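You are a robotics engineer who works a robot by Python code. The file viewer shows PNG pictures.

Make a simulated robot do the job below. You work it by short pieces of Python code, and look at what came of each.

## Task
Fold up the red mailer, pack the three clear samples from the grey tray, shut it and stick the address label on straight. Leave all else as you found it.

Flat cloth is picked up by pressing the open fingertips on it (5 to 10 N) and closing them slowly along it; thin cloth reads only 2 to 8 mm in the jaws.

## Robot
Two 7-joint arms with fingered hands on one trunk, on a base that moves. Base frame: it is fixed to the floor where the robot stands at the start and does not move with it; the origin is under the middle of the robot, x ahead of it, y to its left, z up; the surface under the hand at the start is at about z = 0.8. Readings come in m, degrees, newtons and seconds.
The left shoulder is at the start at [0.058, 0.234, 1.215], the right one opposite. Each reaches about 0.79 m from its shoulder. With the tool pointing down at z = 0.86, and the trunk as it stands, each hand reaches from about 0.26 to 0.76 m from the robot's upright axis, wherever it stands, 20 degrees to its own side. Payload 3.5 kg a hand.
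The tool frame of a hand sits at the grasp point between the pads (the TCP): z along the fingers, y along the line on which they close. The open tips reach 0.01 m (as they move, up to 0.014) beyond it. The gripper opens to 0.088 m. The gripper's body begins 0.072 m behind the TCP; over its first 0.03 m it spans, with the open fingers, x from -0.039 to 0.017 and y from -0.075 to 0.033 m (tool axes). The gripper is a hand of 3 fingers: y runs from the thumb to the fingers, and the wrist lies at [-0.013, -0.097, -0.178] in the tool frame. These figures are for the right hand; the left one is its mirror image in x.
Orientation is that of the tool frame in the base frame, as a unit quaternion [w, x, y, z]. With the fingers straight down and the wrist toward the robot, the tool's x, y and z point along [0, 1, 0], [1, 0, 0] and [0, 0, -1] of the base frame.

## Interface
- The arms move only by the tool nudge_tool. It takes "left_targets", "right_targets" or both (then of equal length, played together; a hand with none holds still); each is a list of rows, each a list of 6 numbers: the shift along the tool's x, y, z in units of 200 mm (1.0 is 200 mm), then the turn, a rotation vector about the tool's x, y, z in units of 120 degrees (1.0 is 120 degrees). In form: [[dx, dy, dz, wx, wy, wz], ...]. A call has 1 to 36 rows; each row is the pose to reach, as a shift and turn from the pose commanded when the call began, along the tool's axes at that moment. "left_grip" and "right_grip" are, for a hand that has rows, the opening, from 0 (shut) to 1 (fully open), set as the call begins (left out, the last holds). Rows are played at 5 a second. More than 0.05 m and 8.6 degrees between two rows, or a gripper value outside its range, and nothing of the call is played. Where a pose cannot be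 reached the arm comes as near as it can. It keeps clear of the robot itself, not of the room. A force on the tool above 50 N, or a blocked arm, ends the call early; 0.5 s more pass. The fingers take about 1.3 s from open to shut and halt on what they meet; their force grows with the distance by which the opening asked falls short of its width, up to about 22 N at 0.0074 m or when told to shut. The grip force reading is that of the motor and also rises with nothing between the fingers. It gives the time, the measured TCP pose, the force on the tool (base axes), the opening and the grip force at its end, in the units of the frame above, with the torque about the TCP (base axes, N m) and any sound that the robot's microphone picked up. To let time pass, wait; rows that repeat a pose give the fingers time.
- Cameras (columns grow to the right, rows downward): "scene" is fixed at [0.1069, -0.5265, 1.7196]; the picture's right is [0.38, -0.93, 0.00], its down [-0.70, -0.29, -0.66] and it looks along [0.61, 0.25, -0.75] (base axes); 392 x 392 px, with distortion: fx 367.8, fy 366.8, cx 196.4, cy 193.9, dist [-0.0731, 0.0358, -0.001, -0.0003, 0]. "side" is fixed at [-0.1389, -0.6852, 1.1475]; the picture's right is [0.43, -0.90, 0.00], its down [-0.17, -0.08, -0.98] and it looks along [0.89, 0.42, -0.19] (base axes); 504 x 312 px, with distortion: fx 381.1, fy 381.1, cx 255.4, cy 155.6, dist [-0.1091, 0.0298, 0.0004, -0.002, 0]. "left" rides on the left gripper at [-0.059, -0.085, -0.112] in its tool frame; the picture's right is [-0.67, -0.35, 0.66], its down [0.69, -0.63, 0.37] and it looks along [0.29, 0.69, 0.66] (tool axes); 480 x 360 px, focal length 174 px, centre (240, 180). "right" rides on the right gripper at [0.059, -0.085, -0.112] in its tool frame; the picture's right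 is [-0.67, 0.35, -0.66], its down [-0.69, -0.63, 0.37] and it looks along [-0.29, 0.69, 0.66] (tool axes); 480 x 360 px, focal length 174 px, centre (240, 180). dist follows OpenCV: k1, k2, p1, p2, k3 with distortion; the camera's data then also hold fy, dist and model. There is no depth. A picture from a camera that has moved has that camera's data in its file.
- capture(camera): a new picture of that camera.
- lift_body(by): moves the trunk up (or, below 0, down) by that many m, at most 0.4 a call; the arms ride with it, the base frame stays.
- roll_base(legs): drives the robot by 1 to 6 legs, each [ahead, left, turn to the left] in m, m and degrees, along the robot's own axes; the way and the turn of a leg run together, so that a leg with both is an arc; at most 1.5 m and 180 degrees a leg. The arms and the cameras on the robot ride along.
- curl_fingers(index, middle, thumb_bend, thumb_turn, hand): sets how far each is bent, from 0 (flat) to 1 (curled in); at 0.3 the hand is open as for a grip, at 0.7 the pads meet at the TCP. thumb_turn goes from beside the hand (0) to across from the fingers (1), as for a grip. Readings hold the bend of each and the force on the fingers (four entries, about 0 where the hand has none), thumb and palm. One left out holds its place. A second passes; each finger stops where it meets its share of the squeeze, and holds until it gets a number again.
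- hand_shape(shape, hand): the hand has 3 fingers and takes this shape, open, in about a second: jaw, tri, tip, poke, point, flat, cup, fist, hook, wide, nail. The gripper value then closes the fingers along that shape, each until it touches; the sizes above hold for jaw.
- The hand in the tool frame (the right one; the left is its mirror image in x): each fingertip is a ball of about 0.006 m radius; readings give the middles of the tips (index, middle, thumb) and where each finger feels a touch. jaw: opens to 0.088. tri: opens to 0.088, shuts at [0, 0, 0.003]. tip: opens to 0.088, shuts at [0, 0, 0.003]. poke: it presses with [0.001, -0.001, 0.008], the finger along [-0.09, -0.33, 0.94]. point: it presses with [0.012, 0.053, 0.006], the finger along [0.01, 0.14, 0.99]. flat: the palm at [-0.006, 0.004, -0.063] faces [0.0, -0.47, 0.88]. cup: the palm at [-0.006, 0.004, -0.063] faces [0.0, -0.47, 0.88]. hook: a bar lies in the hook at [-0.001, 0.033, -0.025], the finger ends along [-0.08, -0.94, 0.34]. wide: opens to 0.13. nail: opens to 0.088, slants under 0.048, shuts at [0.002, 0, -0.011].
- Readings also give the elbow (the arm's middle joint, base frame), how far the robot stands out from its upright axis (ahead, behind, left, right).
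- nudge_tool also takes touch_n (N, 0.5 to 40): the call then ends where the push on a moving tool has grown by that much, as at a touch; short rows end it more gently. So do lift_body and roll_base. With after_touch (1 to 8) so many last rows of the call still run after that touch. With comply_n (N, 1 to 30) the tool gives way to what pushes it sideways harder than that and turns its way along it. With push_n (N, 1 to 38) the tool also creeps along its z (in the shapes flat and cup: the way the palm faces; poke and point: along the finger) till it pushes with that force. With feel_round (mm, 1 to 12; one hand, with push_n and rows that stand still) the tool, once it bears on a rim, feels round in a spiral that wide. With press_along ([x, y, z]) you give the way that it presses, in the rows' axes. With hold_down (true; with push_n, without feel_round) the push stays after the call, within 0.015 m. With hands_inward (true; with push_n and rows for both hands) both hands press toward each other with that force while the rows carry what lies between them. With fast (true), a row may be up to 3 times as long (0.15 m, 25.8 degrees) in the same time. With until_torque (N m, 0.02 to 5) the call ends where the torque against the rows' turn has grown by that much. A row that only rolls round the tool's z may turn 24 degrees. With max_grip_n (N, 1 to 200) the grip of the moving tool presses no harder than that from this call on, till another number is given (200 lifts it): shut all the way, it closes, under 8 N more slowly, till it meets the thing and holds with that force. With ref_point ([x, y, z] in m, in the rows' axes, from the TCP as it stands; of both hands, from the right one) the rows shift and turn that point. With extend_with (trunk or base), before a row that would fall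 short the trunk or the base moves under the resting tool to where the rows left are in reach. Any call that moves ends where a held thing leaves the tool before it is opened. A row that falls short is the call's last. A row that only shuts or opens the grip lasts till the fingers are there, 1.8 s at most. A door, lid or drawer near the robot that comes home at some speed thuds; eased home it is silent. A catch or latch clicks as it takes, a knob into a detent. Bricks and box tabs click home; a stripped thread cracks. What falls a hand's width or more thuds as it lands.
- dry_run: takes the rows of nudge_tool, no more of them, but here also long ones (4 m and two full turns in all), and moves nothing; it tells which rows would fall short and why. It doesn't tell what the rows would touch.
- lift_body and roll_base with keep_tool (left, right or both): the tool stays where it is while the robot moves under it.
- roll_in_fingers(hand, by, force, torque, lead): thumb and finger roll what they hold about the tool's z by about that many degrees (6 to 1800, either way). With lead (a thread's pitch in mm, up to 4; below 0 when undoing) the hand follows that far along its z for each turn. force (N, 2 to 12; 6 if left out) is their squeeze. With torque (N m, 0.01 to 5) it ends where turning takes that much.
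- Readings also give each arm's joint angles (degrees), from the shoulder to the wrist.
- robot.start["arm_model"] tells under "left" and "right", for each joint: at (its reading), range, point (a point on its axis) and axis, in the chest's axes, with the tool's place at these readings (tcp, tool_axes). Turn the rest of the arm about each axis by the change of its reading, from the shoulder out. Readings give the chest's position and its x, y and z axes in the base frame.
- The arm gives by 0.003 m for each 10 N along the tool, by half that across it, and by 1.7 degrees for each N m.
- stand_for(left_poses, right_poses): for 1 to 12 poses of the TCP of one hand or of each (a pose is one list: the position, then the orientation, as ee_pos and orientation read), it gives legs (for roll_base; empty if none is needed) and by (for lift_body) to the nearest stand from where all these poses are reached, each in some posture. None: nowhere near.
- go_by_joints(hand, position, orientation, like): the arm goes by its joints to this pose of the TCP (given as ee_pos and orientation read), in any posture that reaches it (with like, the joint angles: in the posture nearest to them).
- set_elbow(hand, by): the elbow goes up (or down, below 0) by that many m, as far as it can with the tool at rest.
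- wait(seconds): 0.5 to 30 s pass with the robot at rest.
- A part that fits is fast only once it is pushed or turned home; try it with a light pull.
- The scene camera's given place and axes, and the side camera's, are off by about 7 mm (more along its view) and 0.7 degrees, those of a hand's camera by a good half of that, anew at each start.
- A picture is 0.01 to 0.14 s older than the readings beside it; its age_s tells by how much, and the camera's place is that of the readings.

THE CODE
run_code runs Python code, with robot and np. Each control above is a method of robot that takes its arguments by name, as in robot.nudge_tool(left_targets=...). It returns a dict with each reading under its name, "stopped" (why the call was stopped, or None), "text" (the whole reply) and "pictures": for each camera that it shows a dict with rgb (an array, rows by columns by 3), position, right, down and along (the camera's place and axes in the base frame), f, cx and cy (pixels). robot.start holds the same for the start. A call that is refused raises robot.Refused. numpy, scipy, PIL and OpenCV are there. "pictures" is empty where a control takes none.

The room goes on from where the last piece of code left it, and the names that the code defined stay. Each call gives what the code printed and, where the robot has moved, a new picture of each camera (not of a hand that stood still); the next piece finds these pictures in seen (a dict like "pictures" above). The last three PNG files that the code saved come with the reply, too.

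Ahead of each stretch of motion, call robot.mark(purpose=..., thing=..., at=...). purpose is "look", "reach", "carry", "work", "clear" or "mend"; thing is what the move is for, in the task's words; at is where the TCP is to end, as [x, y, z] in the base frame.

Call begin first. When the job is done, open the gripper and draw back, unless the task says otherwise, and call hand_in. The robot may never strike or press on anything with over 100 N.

Request:
begin()

```text
The code runs in /workdir/runs/start0.
time_s: 0.0
left_ee_pos: [0.495, -0.0523, 1.1765]
left_orientation: [-0.001, 0.707, 0.707, -0.001]
left_ft_force: [-0.9, -0.5, 0.1]
left_ft_torque: [-0.01, 0.03, 0.02]
left_opening: 0.0877
left_gripper_force: 0.0
left_shape: jaw
left_bend: [0.3, 0.3, 0.3, 0.97]
left_finger forces: [0.0, 0.0, 0.0, 0.0, 0.1, 0.0]
left_fingertips: [[-0.0051, 0.0494, 0.0025], [0.0097, 0.0499, 0.003], [0.0, -0.05, 0.0008]]
left_joint angles: [94.4, 20.2, -46.0, 90.2, 106.3, -142.8, 128.1]
left_elbow: [0.3594, 0.2152, 1.2281]
right_ee_pos: [0.349, -0.4372, 1.0385]
right_orientation: [-0.002, 0.707, 0.708, 0.0]
right_ft_force: [-1.0, 0.0, 0.5]
right_ft_torque: [-0.01, 0.01, 0.0]
right_opening: 0.0878
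right_gripper_force: 0.0
right_shape: jaw
right_bend: [0.3, 0.3, 0.3, 0.97]
right_finger forces: [0.0, 0.1, 0.0, 0.1, 0.0, 0.0]
right_fingertips: [[0.005, 0.0483, 0.002], [-0.0095, 0.0498, 0.0028], [0.0, -0.0505, 0.0007]]
right_joint angles: [6.0, 146.0, -39.2, 130.5, 50.0, 1.1, 80.8]
right_elbow: [0.0636, -0.4229, 1.4382]
trunk travel left (down, up): [-0.275, 0.18]
robot x, y, heading: [-0.0015, -0.0016, 0.3]
stands out: [0.558, 0.23, 0.302, 0.511]
chest position: [-0.0002, -0.0026, 1.1995]
chest axes: [[0.996, 0.0001, -0.0894], [0.0, 1.0, 0.0015], [0.0894, -0.0015, 0.996]]
at 0 s; pictures: scene, right, left, side
```

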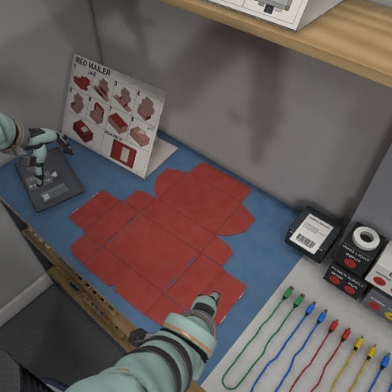

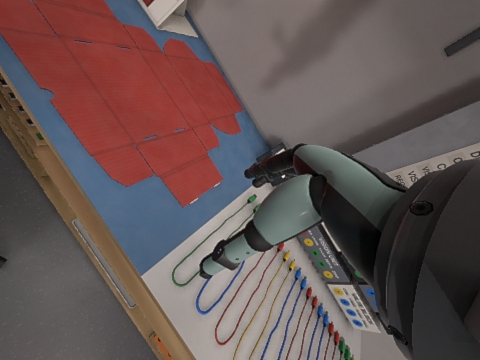

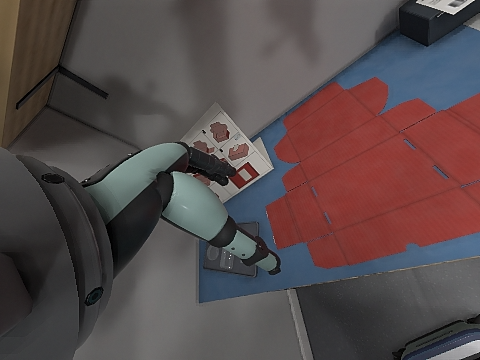

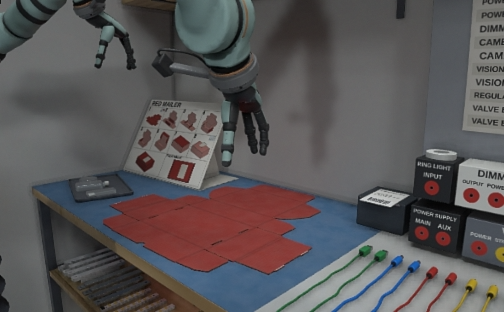

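```python
from PIL import Image
import cv2, os
print(os.getcwd())
print({k:(v if k!='pictures' else list(v.keys())) for k,v in robot.start.items() if k not in('text',)})
P=robot.start['pictures']
for k,p in P.items():
    print(k,{a:(b if a!='rgb' else b.shape) for a,b in p.items()})
def save(p,name,box=None,s=3):
    im=Image.fromarray(p['rgb'] if isinstance(p,dict) else p)
    if box: im=im.crop(box)
    im=im.resize((int(im.width*s),int(im.height*s)),Image.LANCZOS)
    im.save(name)
save(P['scene'],'scene.png',s=3)
save(P['scene'],'card.png',box=(55,45,185,185),s=8)
save(P['side'],'side.png',s=3)
```

```text
/workdir/runs/start0
{'stopped': None, 'time_s': 0.0, 'left_ee_pos': [0.495, -0.0523, 1.1765], 'left_orientation': [-0.001, 0.707, 0.707, -0.001], 'left_ft_force': [-0.9, -0.5, 0.1], 'left_ft_torque': [-0.01, 0.03, 0.02], 'left_opening': 0.0877, 'left_gripper_force': 0.0, 'left_shape': 'jaw', 'left_bend': [0.3, 0.3, 0.3, 0.97], 'left_finger forces': [0.0, 0.0, 0.0, 0.0, 0.1, 0.0], 'left_fingertips': [[-0.0051, 0.0494, 0.0025], [0.0097, 0.0499, 0.003], [0.0, -0.05, 0.0008]], 'left_joint angles': [94.4, 20.2, -46.0, 90.2, 106.3, -142.8, 128.1], 'left_elbow': [0.3594, 0.2152, 1.2281], 'right_ee_pos': [0.349, -0.4372, 1.0385], 'right_orientation': [-0.002, 0.707, 0.708, 0.0], 'right_ft_force': [-1.0, 0.0, 0.5], 'right_ft_torque': [-0.01, 0.01, 0.0], 'right_opening': 0.0878, 'right_gripper_force': 0.0, 'right_shape': 'jaw', 'right_bend': [0.3, 0.3, 0.3, 0.97], 'right_finger forces': [0.0, 0.1, 0.0, 0.1, 0.0, 0.0], 'right_fingertips': [[0.005, 0.0483, 0.002], [-0.0095, 0.0498, 0.0028], [0.0, -0.0505, 0.0007]], 'right_joint angles': [6.0, 146.0, -39.2, 130.5, 50.0, 1.1, 80.8], 'right_elbow': [0.0636, -0.4229, 1.4382], 'trunk travel left (down, up)': [-0.275, 0.18], 'robot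 x, y, heading': [-0.0015, -0.0016, 0.3], 'stands out': [0.558, 0.23, 0.302, 0.511], 'chest position': [-0.0002, -0.0026, 1.1995], 'chest axes': [[0.996, 0.0001, -0.0894], [0.0, 1.0, 0.0015], [0.0894, -0.0015, 0.996]], 'pictures': ['scene', 'right', 'left', 'side'], 'arm_model': {'left': {'at': [94.38, 20.23, -45.96, 90.18, 106.29, -142.81, 128.11], 'range': [[-66.0, 170.0], [-23.0, 147.0], [-147.0, 147.0], [2.0, 144.0], [-164.0, 164.0], [-164.0, 164.0], [-172.0, 172.0]], 'point': [[0.0372, 0.1748, 0.0008], [0.057, 0.2359, 0.0212], [0.1469, 0.2385, 0.0294], [0.3563, 0.2187, 0.0616], [0.3833, 0.1379, 0.1058], [0.3795, -0.0352, 0.194], [0.4164, -0.0354, 0.1533]], 'axis': [[0.0005, -0.9558, -0.2941], [-0.0785, -0.2932, 0.9528], [-0.9955, -0.0282, -0.0908], [0.0937, -0.4536, -0.8863], [0.0193, 0.8909, -0.4539], [-0.8404, 0.5347, -0.0884], [-0.6716, 0.0023, 0.7409]], 'slides': [False, False, False, False, False, False, False], 'tcp': [0.4921, -0.0484, 0.0257], 'tool_axes': [[0.0005, 1.0, -0.0026], [0.9959, -0.0003, 0.0904], [0.0904, -0.0027, -0.9959]]}, 'right': {'at': [5.97, 145.98, -39.17, 130.48, 50.01, 1.06, 80.76], 'range': [[-66.0, 170.0], [-23.0, 147.0], [-147.0, 147.0], [2.0, 144.0], [-164.0, 164.0], [-164.0, 164.0], [-172.0, 172.0]], 'point': [[0.0371, -0.1712, 0.0013], [0.0392, -0.2385, 0.0015], [0.0331, -0.2891, 0.0761], [0.0427, -0.4214, 0.2425], [0.1179, -0.4446, 0.1876], [0.2481, -0.4478, 0.0432], [0.285, -0.4479, 0.0025]], 'axis': [[-0.0008, -0.9549, 0.297], [-0.9944, -0.0308, -0.1016], [-0.0671, -0.5592, 0.8263], [0.5644, 0.6617, 0.4937], [0.6694, -0.0169, -0.7427], [0.9694, -0.1376, 0.2034], [0.6714, -0.001, -0.7411]], 'slides': [False, False, False, False, False, False, False], 'tcp': [0.3606, -0.4354, -0.1252], 'tool_axes': [[-0.001, 1.0, -0.0022], [0.9959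, 0.0012, 0.0901], [0.0901, -0.0021, -0.9959]]}}}
scene {'position': array([ 0.1069, -0.5265,  1.7196]), 'right': array([ 0.3786, -0.9256,  0.    ]), 'down': array([-0.6987, -0.2858, -0.6559]), 'along': array([ 0.6071,  0.2483, -0.7549]), 'f': 367.8, 'cx': 196.4, 'cy': 193.9, 'fy': 366.8, 'dist': array([-0.0731,  0.0358, -0.001 , -0.0003,  0.    ]), 'model': 'radial', 'age_s': 0.048, 'rgb': (392, 392, 3)}
right {'position': array([ 0.2649, -0.3788,  1.1499]), 'right': array([ 0.3488, -0.6702,  0.6551]), 'down': array([-0.6295, -0.6854, -0.3661]), 'along': array([ 0.6944, -0.2847, -0.6609]), 'f': 174.0, 'cx': 240.0, 'cy': 180.0, 'age_s': 0.04, 'rgb': (360, 480, 3)}
left {'position': array([ 0.4091, -0.1094,  1.2905]), 'right': array([-0.351 , -0.67  , -0.6542]), 'down': array([-0.6299,  0.6859, -0.3644]), 'along': array([ 0.6928,  0.2841, -0.6628]), 'f': 174.0, 'cx': 240.0, 'cy': 180.0, 'age_s': 0.029, 'rgb': (360, 480, 3)}
side {'position': array([-0.1389, -0.6852,  1.1475]), 'right': array([ 0.4284, -0.9036,  0.    ]), 'down': array([-0.1737, -0.0824, -0.9813]), 'along': array([ 0.8867,  0.4204, -0.1923]), 'f': 381.1, 'cx': 255.4, 'cy': 155.6, 'fy': 381.1, 'dist': array([-0.1091,  0.0298,  0.0004, -0.002 ,  0.    ]), 'model': 'radial', 'age_s': 0.037, 'rgb': (312, 504, 3)}
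at 0 s; pictures: scene.png, card.png, side.png
```

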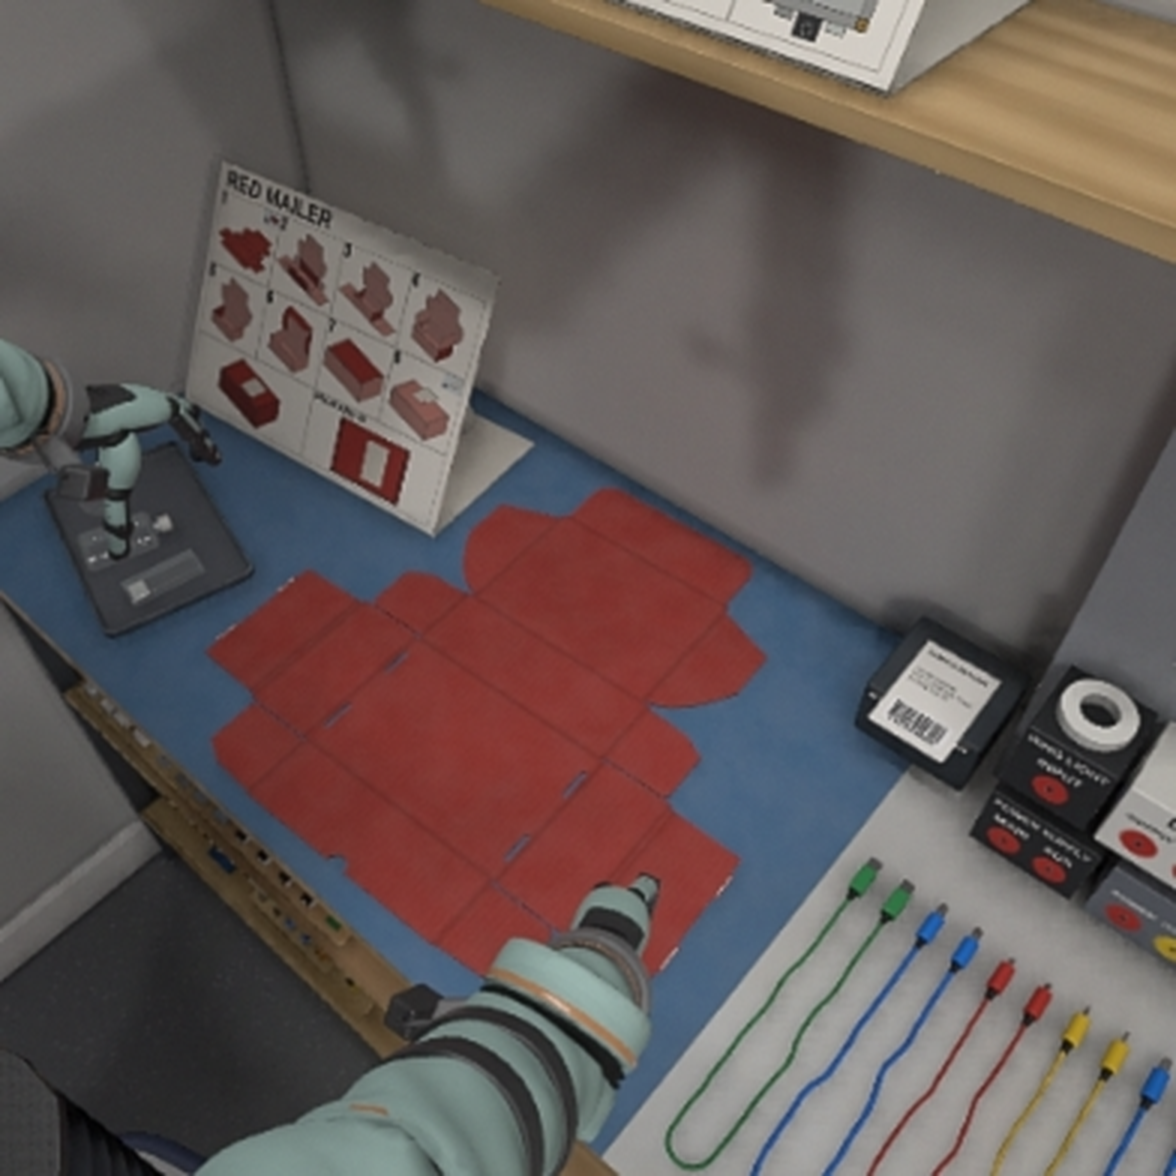

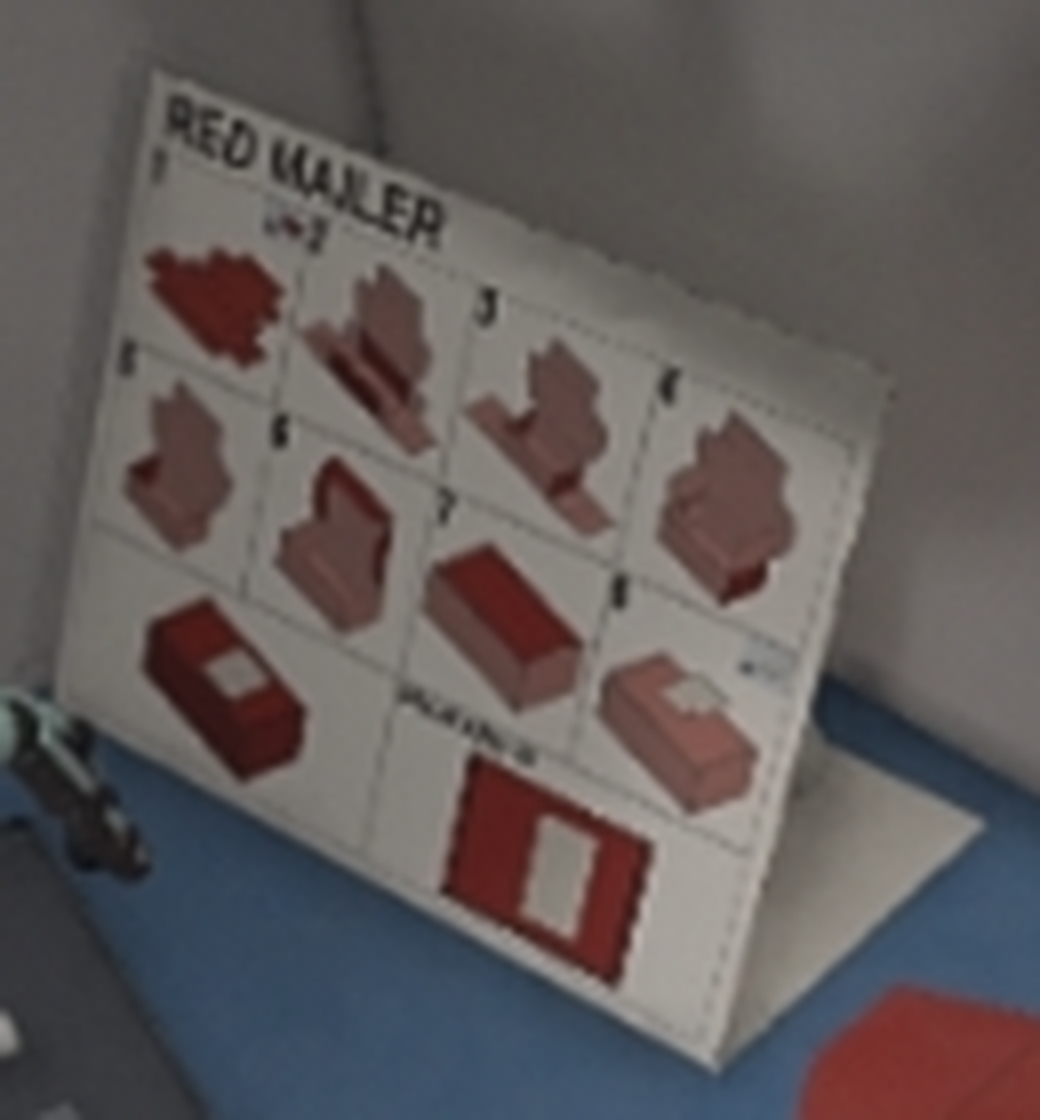

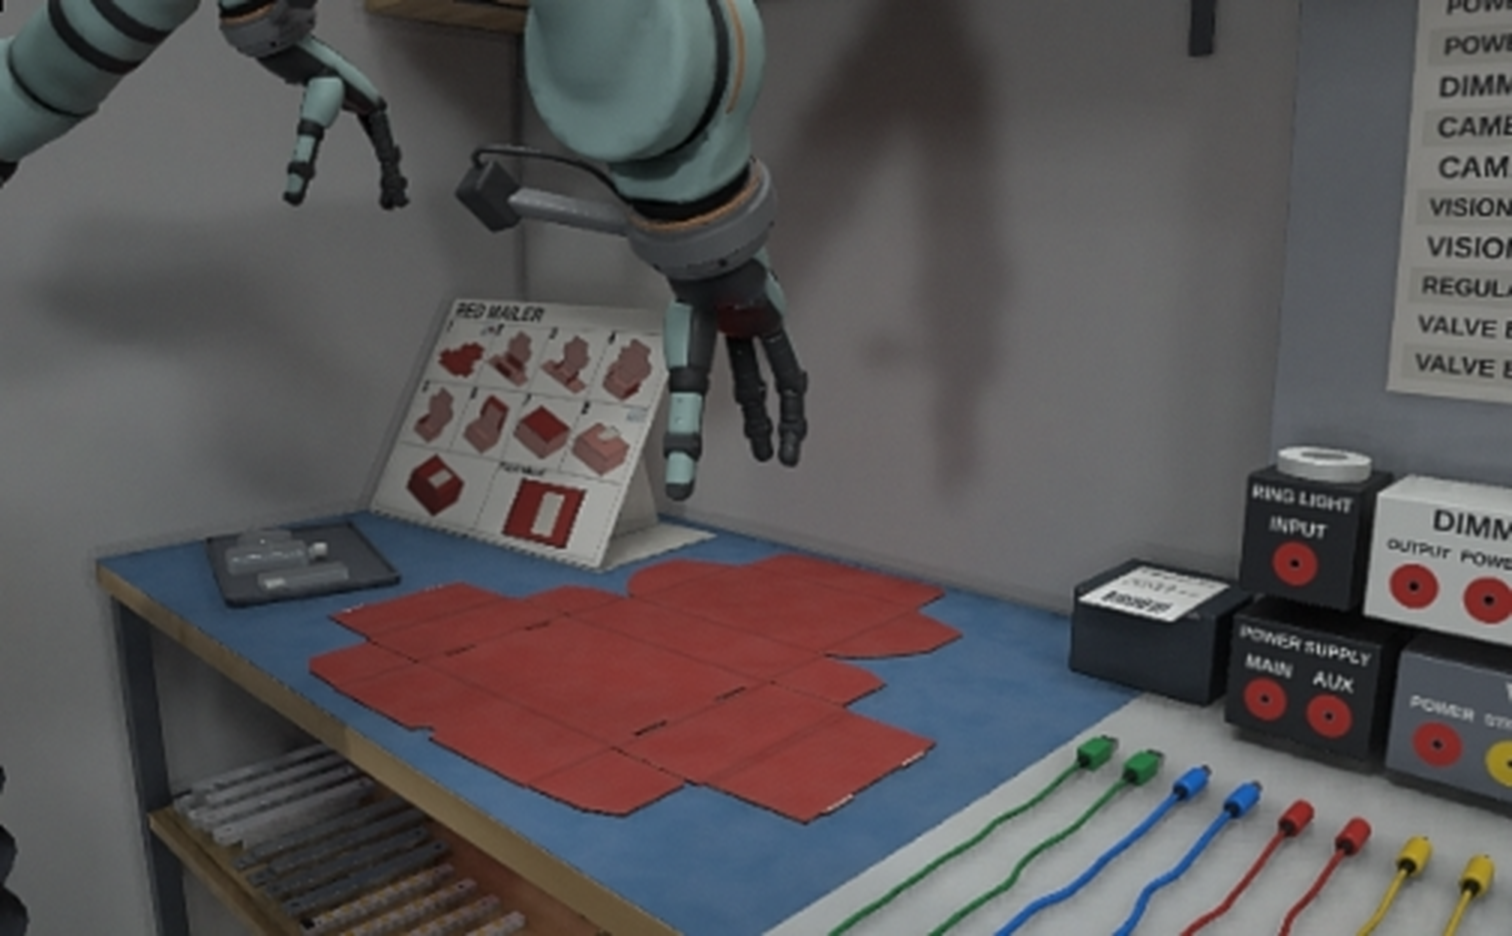

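```python
from scipy.spatial.transform import Rotation as Rot
from PIL import ImageDraw
def camR(p):
    R=np.array([p['right'],p['down'],p['along']],float)
    U,S,Vt=np.linalg.svd(R); return U@Vt
def proj(p,X):
    X=np.asarray(X,float); sh=X.shape[:-1]; X=X.reshape(-1,3)
    c=(X-np.array(p['position']))@camR(p).T
    z=np.where(np.abs(c[:,2])<1e-6,1e-6,c[:,2])
    x=c[:,0]/z; y=c[:,1]/z
    if p.get('dist') is not None:
        k1,k2,p1,p2,k3=p['dist']; r2=x*x+y*y
        rad=1+k1*r2+k2*r2*r2+k3*r2**3
        x,y=x*rad+2*p1*x*y+p2*(r2+2*x*x), y*rad+p1*(r2+2*y*y)+2*p2*x*y
    u=p['f']*x+p['cx']; v=p.get('fy',p['f'])*y+p['cy']
    u=np.where(c[:,2]>0,u,-1e4); v=np.where(c[:,2]>0,v,-1e4)
    return np.stack([u,v],-1).reshape(*sh,2)
def ray(p,uv):
    u,v=uv
    x=(u-p['cx'])/p['f']; y=(v-p['cy'])/p.get('fy',p['f'])
    if p.get('dist') is not None:
        K=np.array([[p['f'],0,p['cx']],[0,p['fy'],p['cy']],[0,0,1]])
        x,y=cv2.undistortPoints(np.array([[[u,v]]],float),K,np.array(p['dist'],float))[0,0]
    d=camR(p).T@np.array([x,y,1.]); return np.array(p['position'],float),d/np.linalg.norm(d)
def onz(p,uv,z):
    o,d=ray(p,uv); return o+d*(z-o[2])/d[2]
def tri(*pairs):
    A=np.zeros((3,3));b=np.zeros(3);rs=[]
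    for p,uv in pairs:
        o,d=ray(p,uv); M=np.eye(3)-np.outer(d,d); A+=M;b+=M@o; rs.append((o,M))
    X=np.linalg.solve(A,b)
    return X,[round(float(np.linalg.norm(M@(X-o))),4) for o,M in rs]
def ortho(p,z,xr,yr,res=0.001,grid=0.05,name=None):
    xs=np.arange(xr[1],xr[0],-res); ys=np.arange(yr[1],yr[0],-res)
    YY,XX=np.meshgrid(ys,xs)
    uv=proj(p,np.stack([XX,YY,np.full_like(XX,z)],-1)).astype(np.float32)
    im=cv2.remap(p['rgb'],uv[...,0],uv[...,1],cv2.INTER_CUBIC)
    I=Image.fromarray(im); d=ImageDraw.Draw(I)
    if grid:
        for x in np.arange(np.ceil(xr[0]/grid)*grid,xr[1],grid):
            r=(xr[1]-x)/res; d.line([(0,r),(12,r)],fill=(255,255,0)); d.text((14,r-5),'%.2f'%x,fill=(255,255,0))
            for y in np.arange(np.ceil(yr[0]/grid)*grid,yr[1],grid):
                c=(yr[1]-y)/res; d.line([(c-3,r),(c+3,r)],fill=(255,255,0)); d.line([(c,r-3),(c,r+3)],fill=(255,255,0))
        for y in np.arange(np.ceil(yr[0]/grid)*grid,yr[1],grid):
            c=(yr[1]-y)/res; d.line([(c,0),(c,12)],fill=(255,255,0)); d.text((c-12,14),'%.2f'%y,fill=(255,255,0))
    if name: I.save(name)
    return I
ortho(P['scene'],0.8,(0.25,1.0),(-0.7,0.5),name='o1.png')
ortho(P['left'],0.8,(0.25,1.0),(-0.7,0.5),name='o2.png')
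ortho(P['right'],0.8,(0.25,1.0),(-0.7,0.5),name='o3.png')
```

```text
at 0 s; pictures: o1.png, o2.png, o3.png
```

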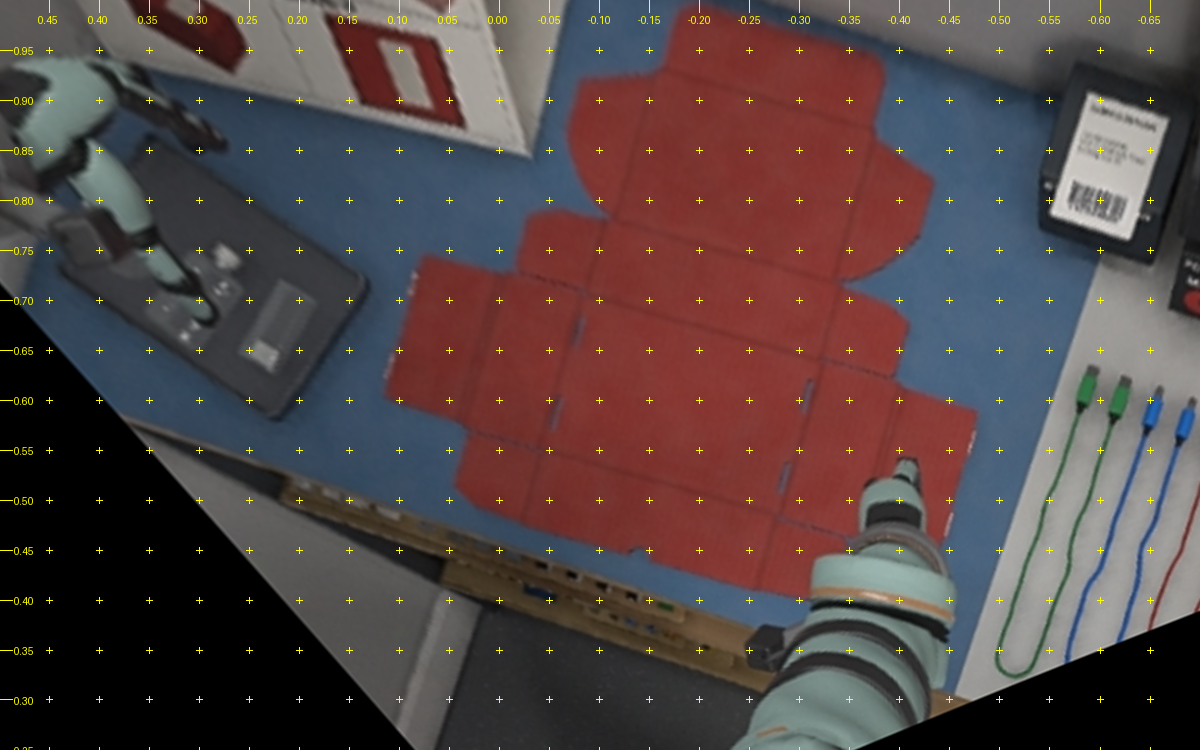

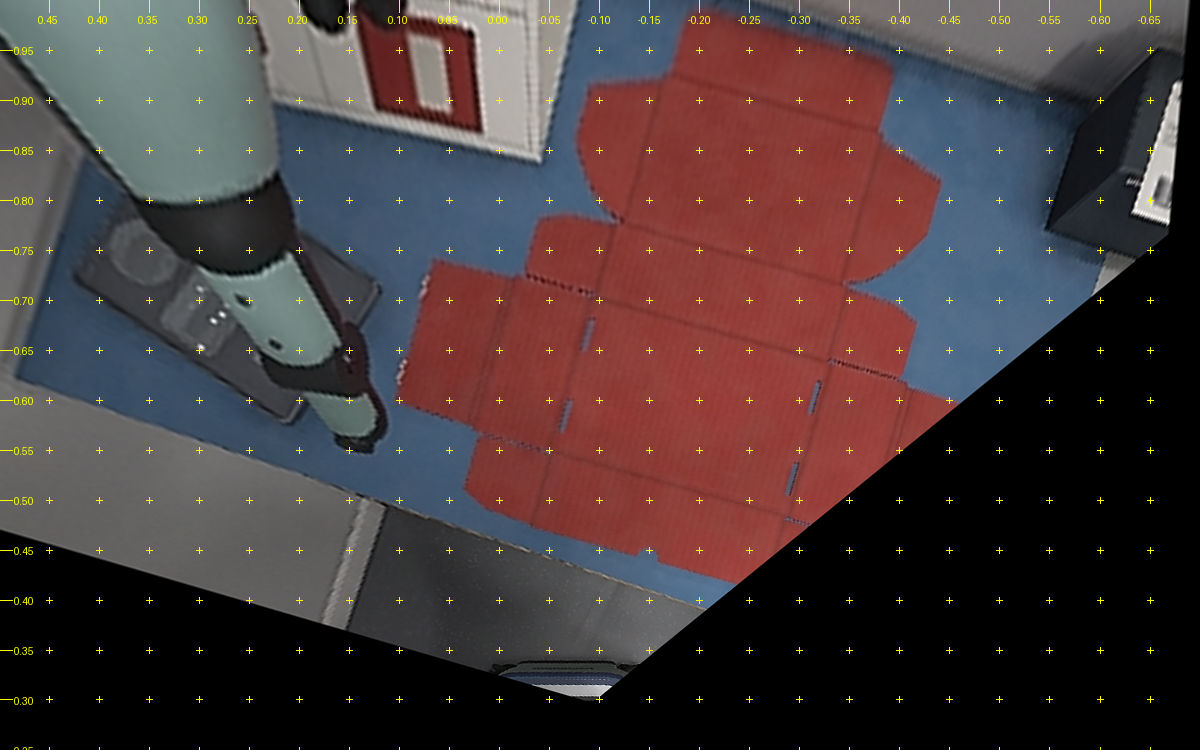

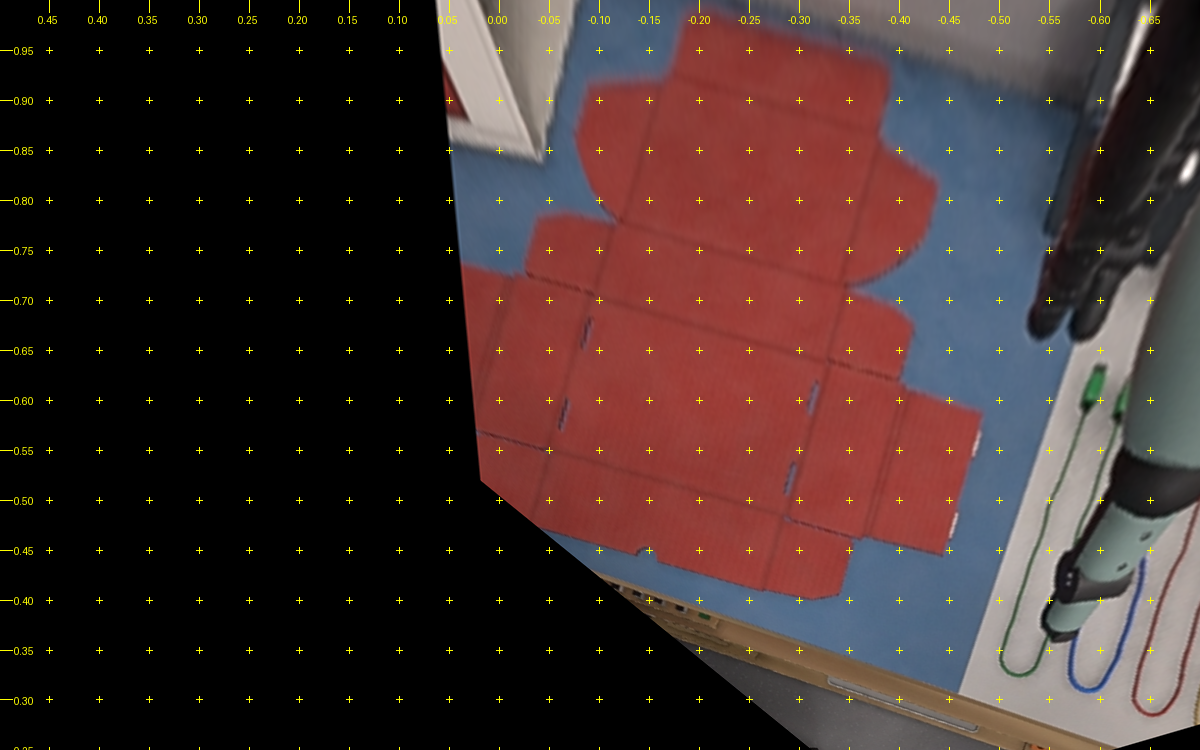

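```python
def avg(cam,n=8):
    acc=None
    for i in range(n):
        r=robot.capture(camera=cam); p=r['pictures'][cam]
        acc=p['rgb'].astype(float) if acc is None else acc+p['rgb']
    q=dict(p); q['rgb']=np.clip(acc/n+0.5,0,255).astype(np.uint8); return q
A0={c:avg(c) for c in ['scene','side','left','right']}
sc=[(222,160),(500,272),(434,535),(183,396)]
sd=[(453,298),(670,312),(603,568),(368,510)]
for a,b in zip(sc,sd):
    print(tri((A0['scene'],np.array(a)/3-0.33),(A0['side'],np.array(b)/3-0.33)))
def rect(p,pts,W,H):
    M=cv2.getPerspectiveTransform(np.float32([[0,0],[W,0],[W,H],[0,H]]),np.float32(pts))
    return cv2.warpPerspective(p['rgb'],M,(W,H),flags=cv2.INTER_LANCZOS4|cv2.WARP_INVERSE_MAP)
a=rect(A0['scene'],np.array(sc)/3-0.33,900,800); b=rect(A0['side'],np.array(sd)/3-0.33,900,800)
def enh(a,g=1.5): return np.clip(a.astype(float)*g,0,255).astype(np.uint8)
Image.fromarray(enh(np.hstack([a,b]))).save('card.png')
save(A0['left'],'l.png',box=(170,90,330,290),s=6)
```

```text
(array([1.06745705, 0.34391645, 1.07891418]), [0.0069, 0.0069])
(array([ 0.97517731, -0.05454945,  1.07496819]), [0.0154, 0.0154])
(array([ 0.83368786, -0.03568348,  0.81347705]), [0.0024, 0.0024])
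(array([0.92934518, 0.3850737 , 0.8129295 ]), [0.0062, 0.0062])
at 0 s; pictures: card.png, l.png
```

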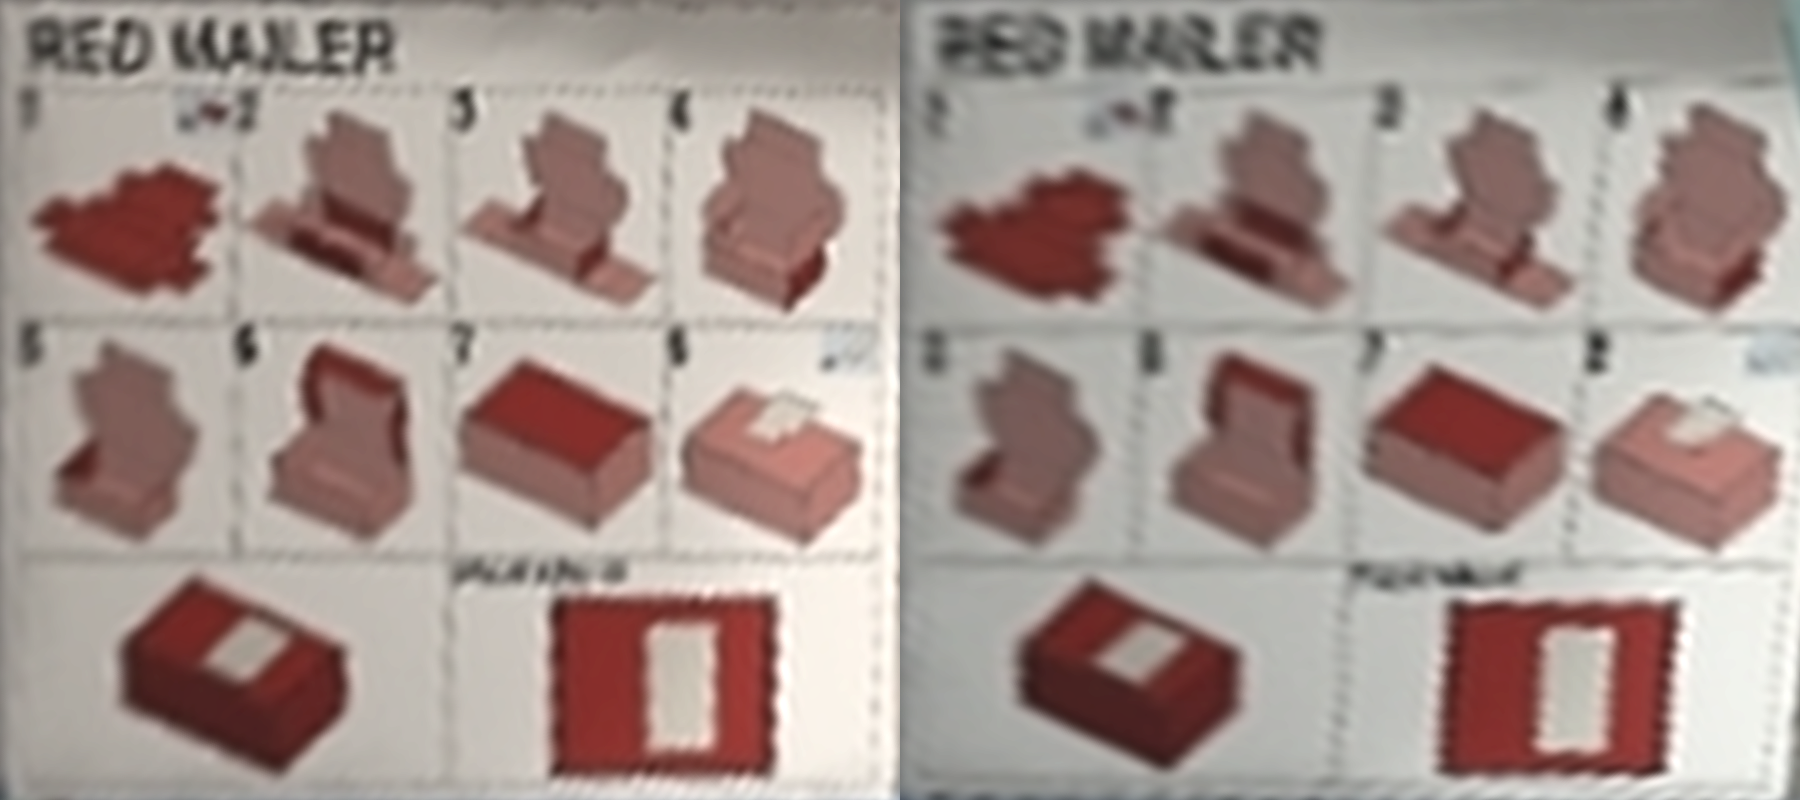

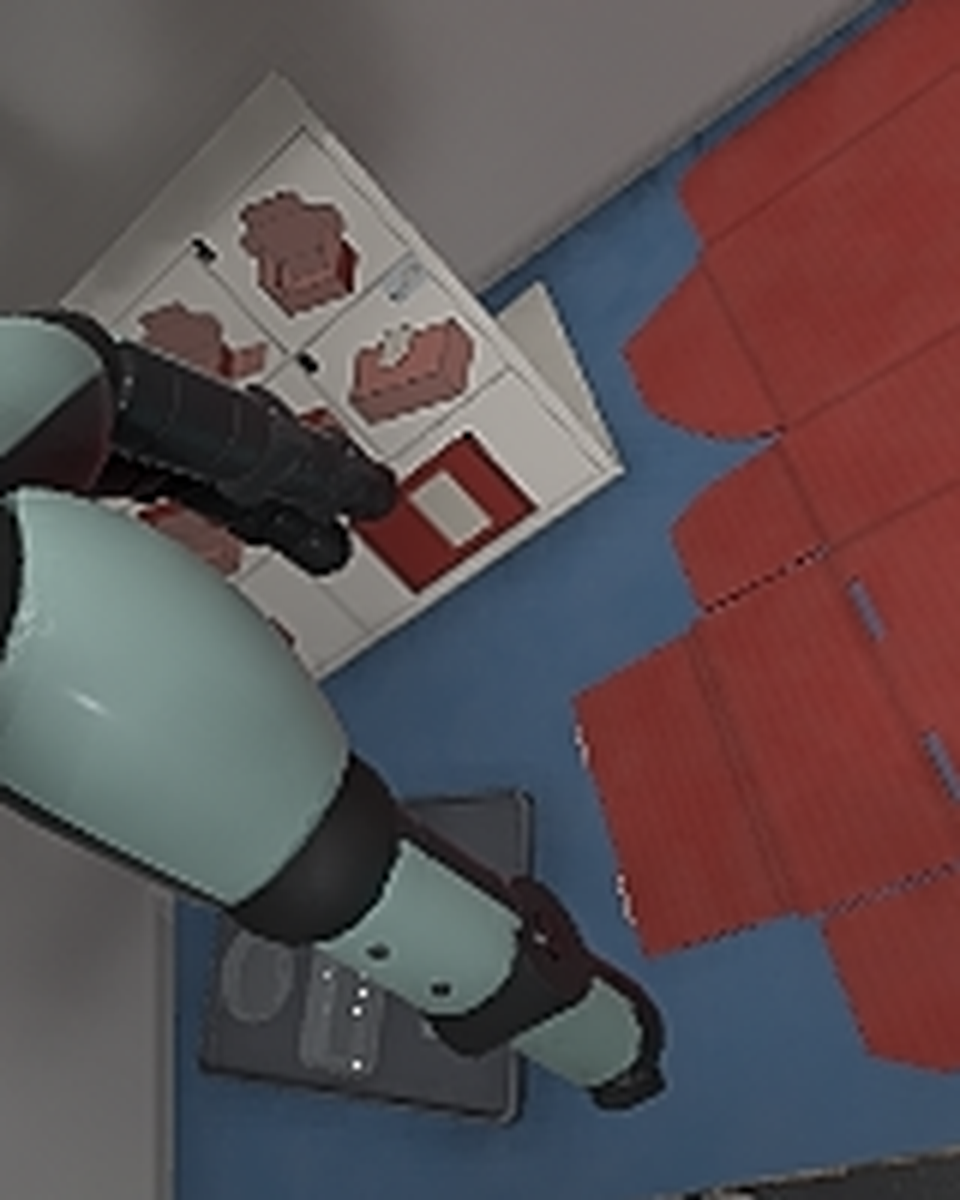

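```python
class Fr:
    # box frame: a ahead (toward lid), b to the left, z up (absolute)
    def __init__(s,x,y,deg): s.o=np.array([x,y,0.]); s.deg=deg; s.R=Rot.from_euler('z',deg,degrees=True).as_matrix()
    def w(s,p): return np.asarray(p,float)@s.R.T+s.o
    def l(s,p): return (np.asarray(p,float)-s.o)@s.R
    def v(s,p): return np.asarray(p,float)@s.R.T
B=Fr(0.5955,-0.190,-15.7)
def orthoF(p,F,z,xr,yr,res=0.0005,grid=0.05,name=None,g=1.3):
    xs=np.arange(xr[1],xr[0],-res); ys=np.arange(yr[1],yr[0],-res)
    YY,XX=np.meshgrid(ys,xs)
    uv=proj(p,F.w(np.stack([XX,YY,np.full_like(XX,z)],-1))).astype(np.float32)
    im=enh(cv2.remap(p['rgb'],uv[...,0],uv[...,1],cv2.INTER_CUBIC),g)
    I=Image.fromarray(im); d=ImageDraw.Draw(I)
    if grid:
        for x in np.arange(np.ceil(xr[0]/grid)*grid,xr[1],grid):
            r=(xr[1]-x)/res; d.line([(0,r),(12,r)],fill=(255,255,0)); d.text((14,r-5),'%.2f'%x,fill=(255,255,0))
            for y in np.arange(np.ceil(yr[0]/grid)*grid,yr[1],grid):
                c=(yr[1]-y)/res; d.line([(c-3,r),(c+3,r)],fill=(255,255,0)); d.line([(c,r-3),(c,r+3)],fill=(255,255,0))
        for y in np.arange(np.ceil(yr[0]/grid)*grid,yr[1],grid):
            c=(yr[1]-y)/res; d.line([(c,0),(c,12)],fill=(255,255,0)); d.text((c-12,14),'%.2f'%y,fill=(255,255,0))
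    if name: I.save(name)
    return I
for c,n in [('scene','o1'),('left','o2'),('right','o3')]:
    orthoF(A0[c],B,0.802,(-0.25,0.45),(-0.35,0.35),name=n+'.png',res=0.0005)
```

```text
at 0 s; pictures: o1.png, o2.png, o3.png
```

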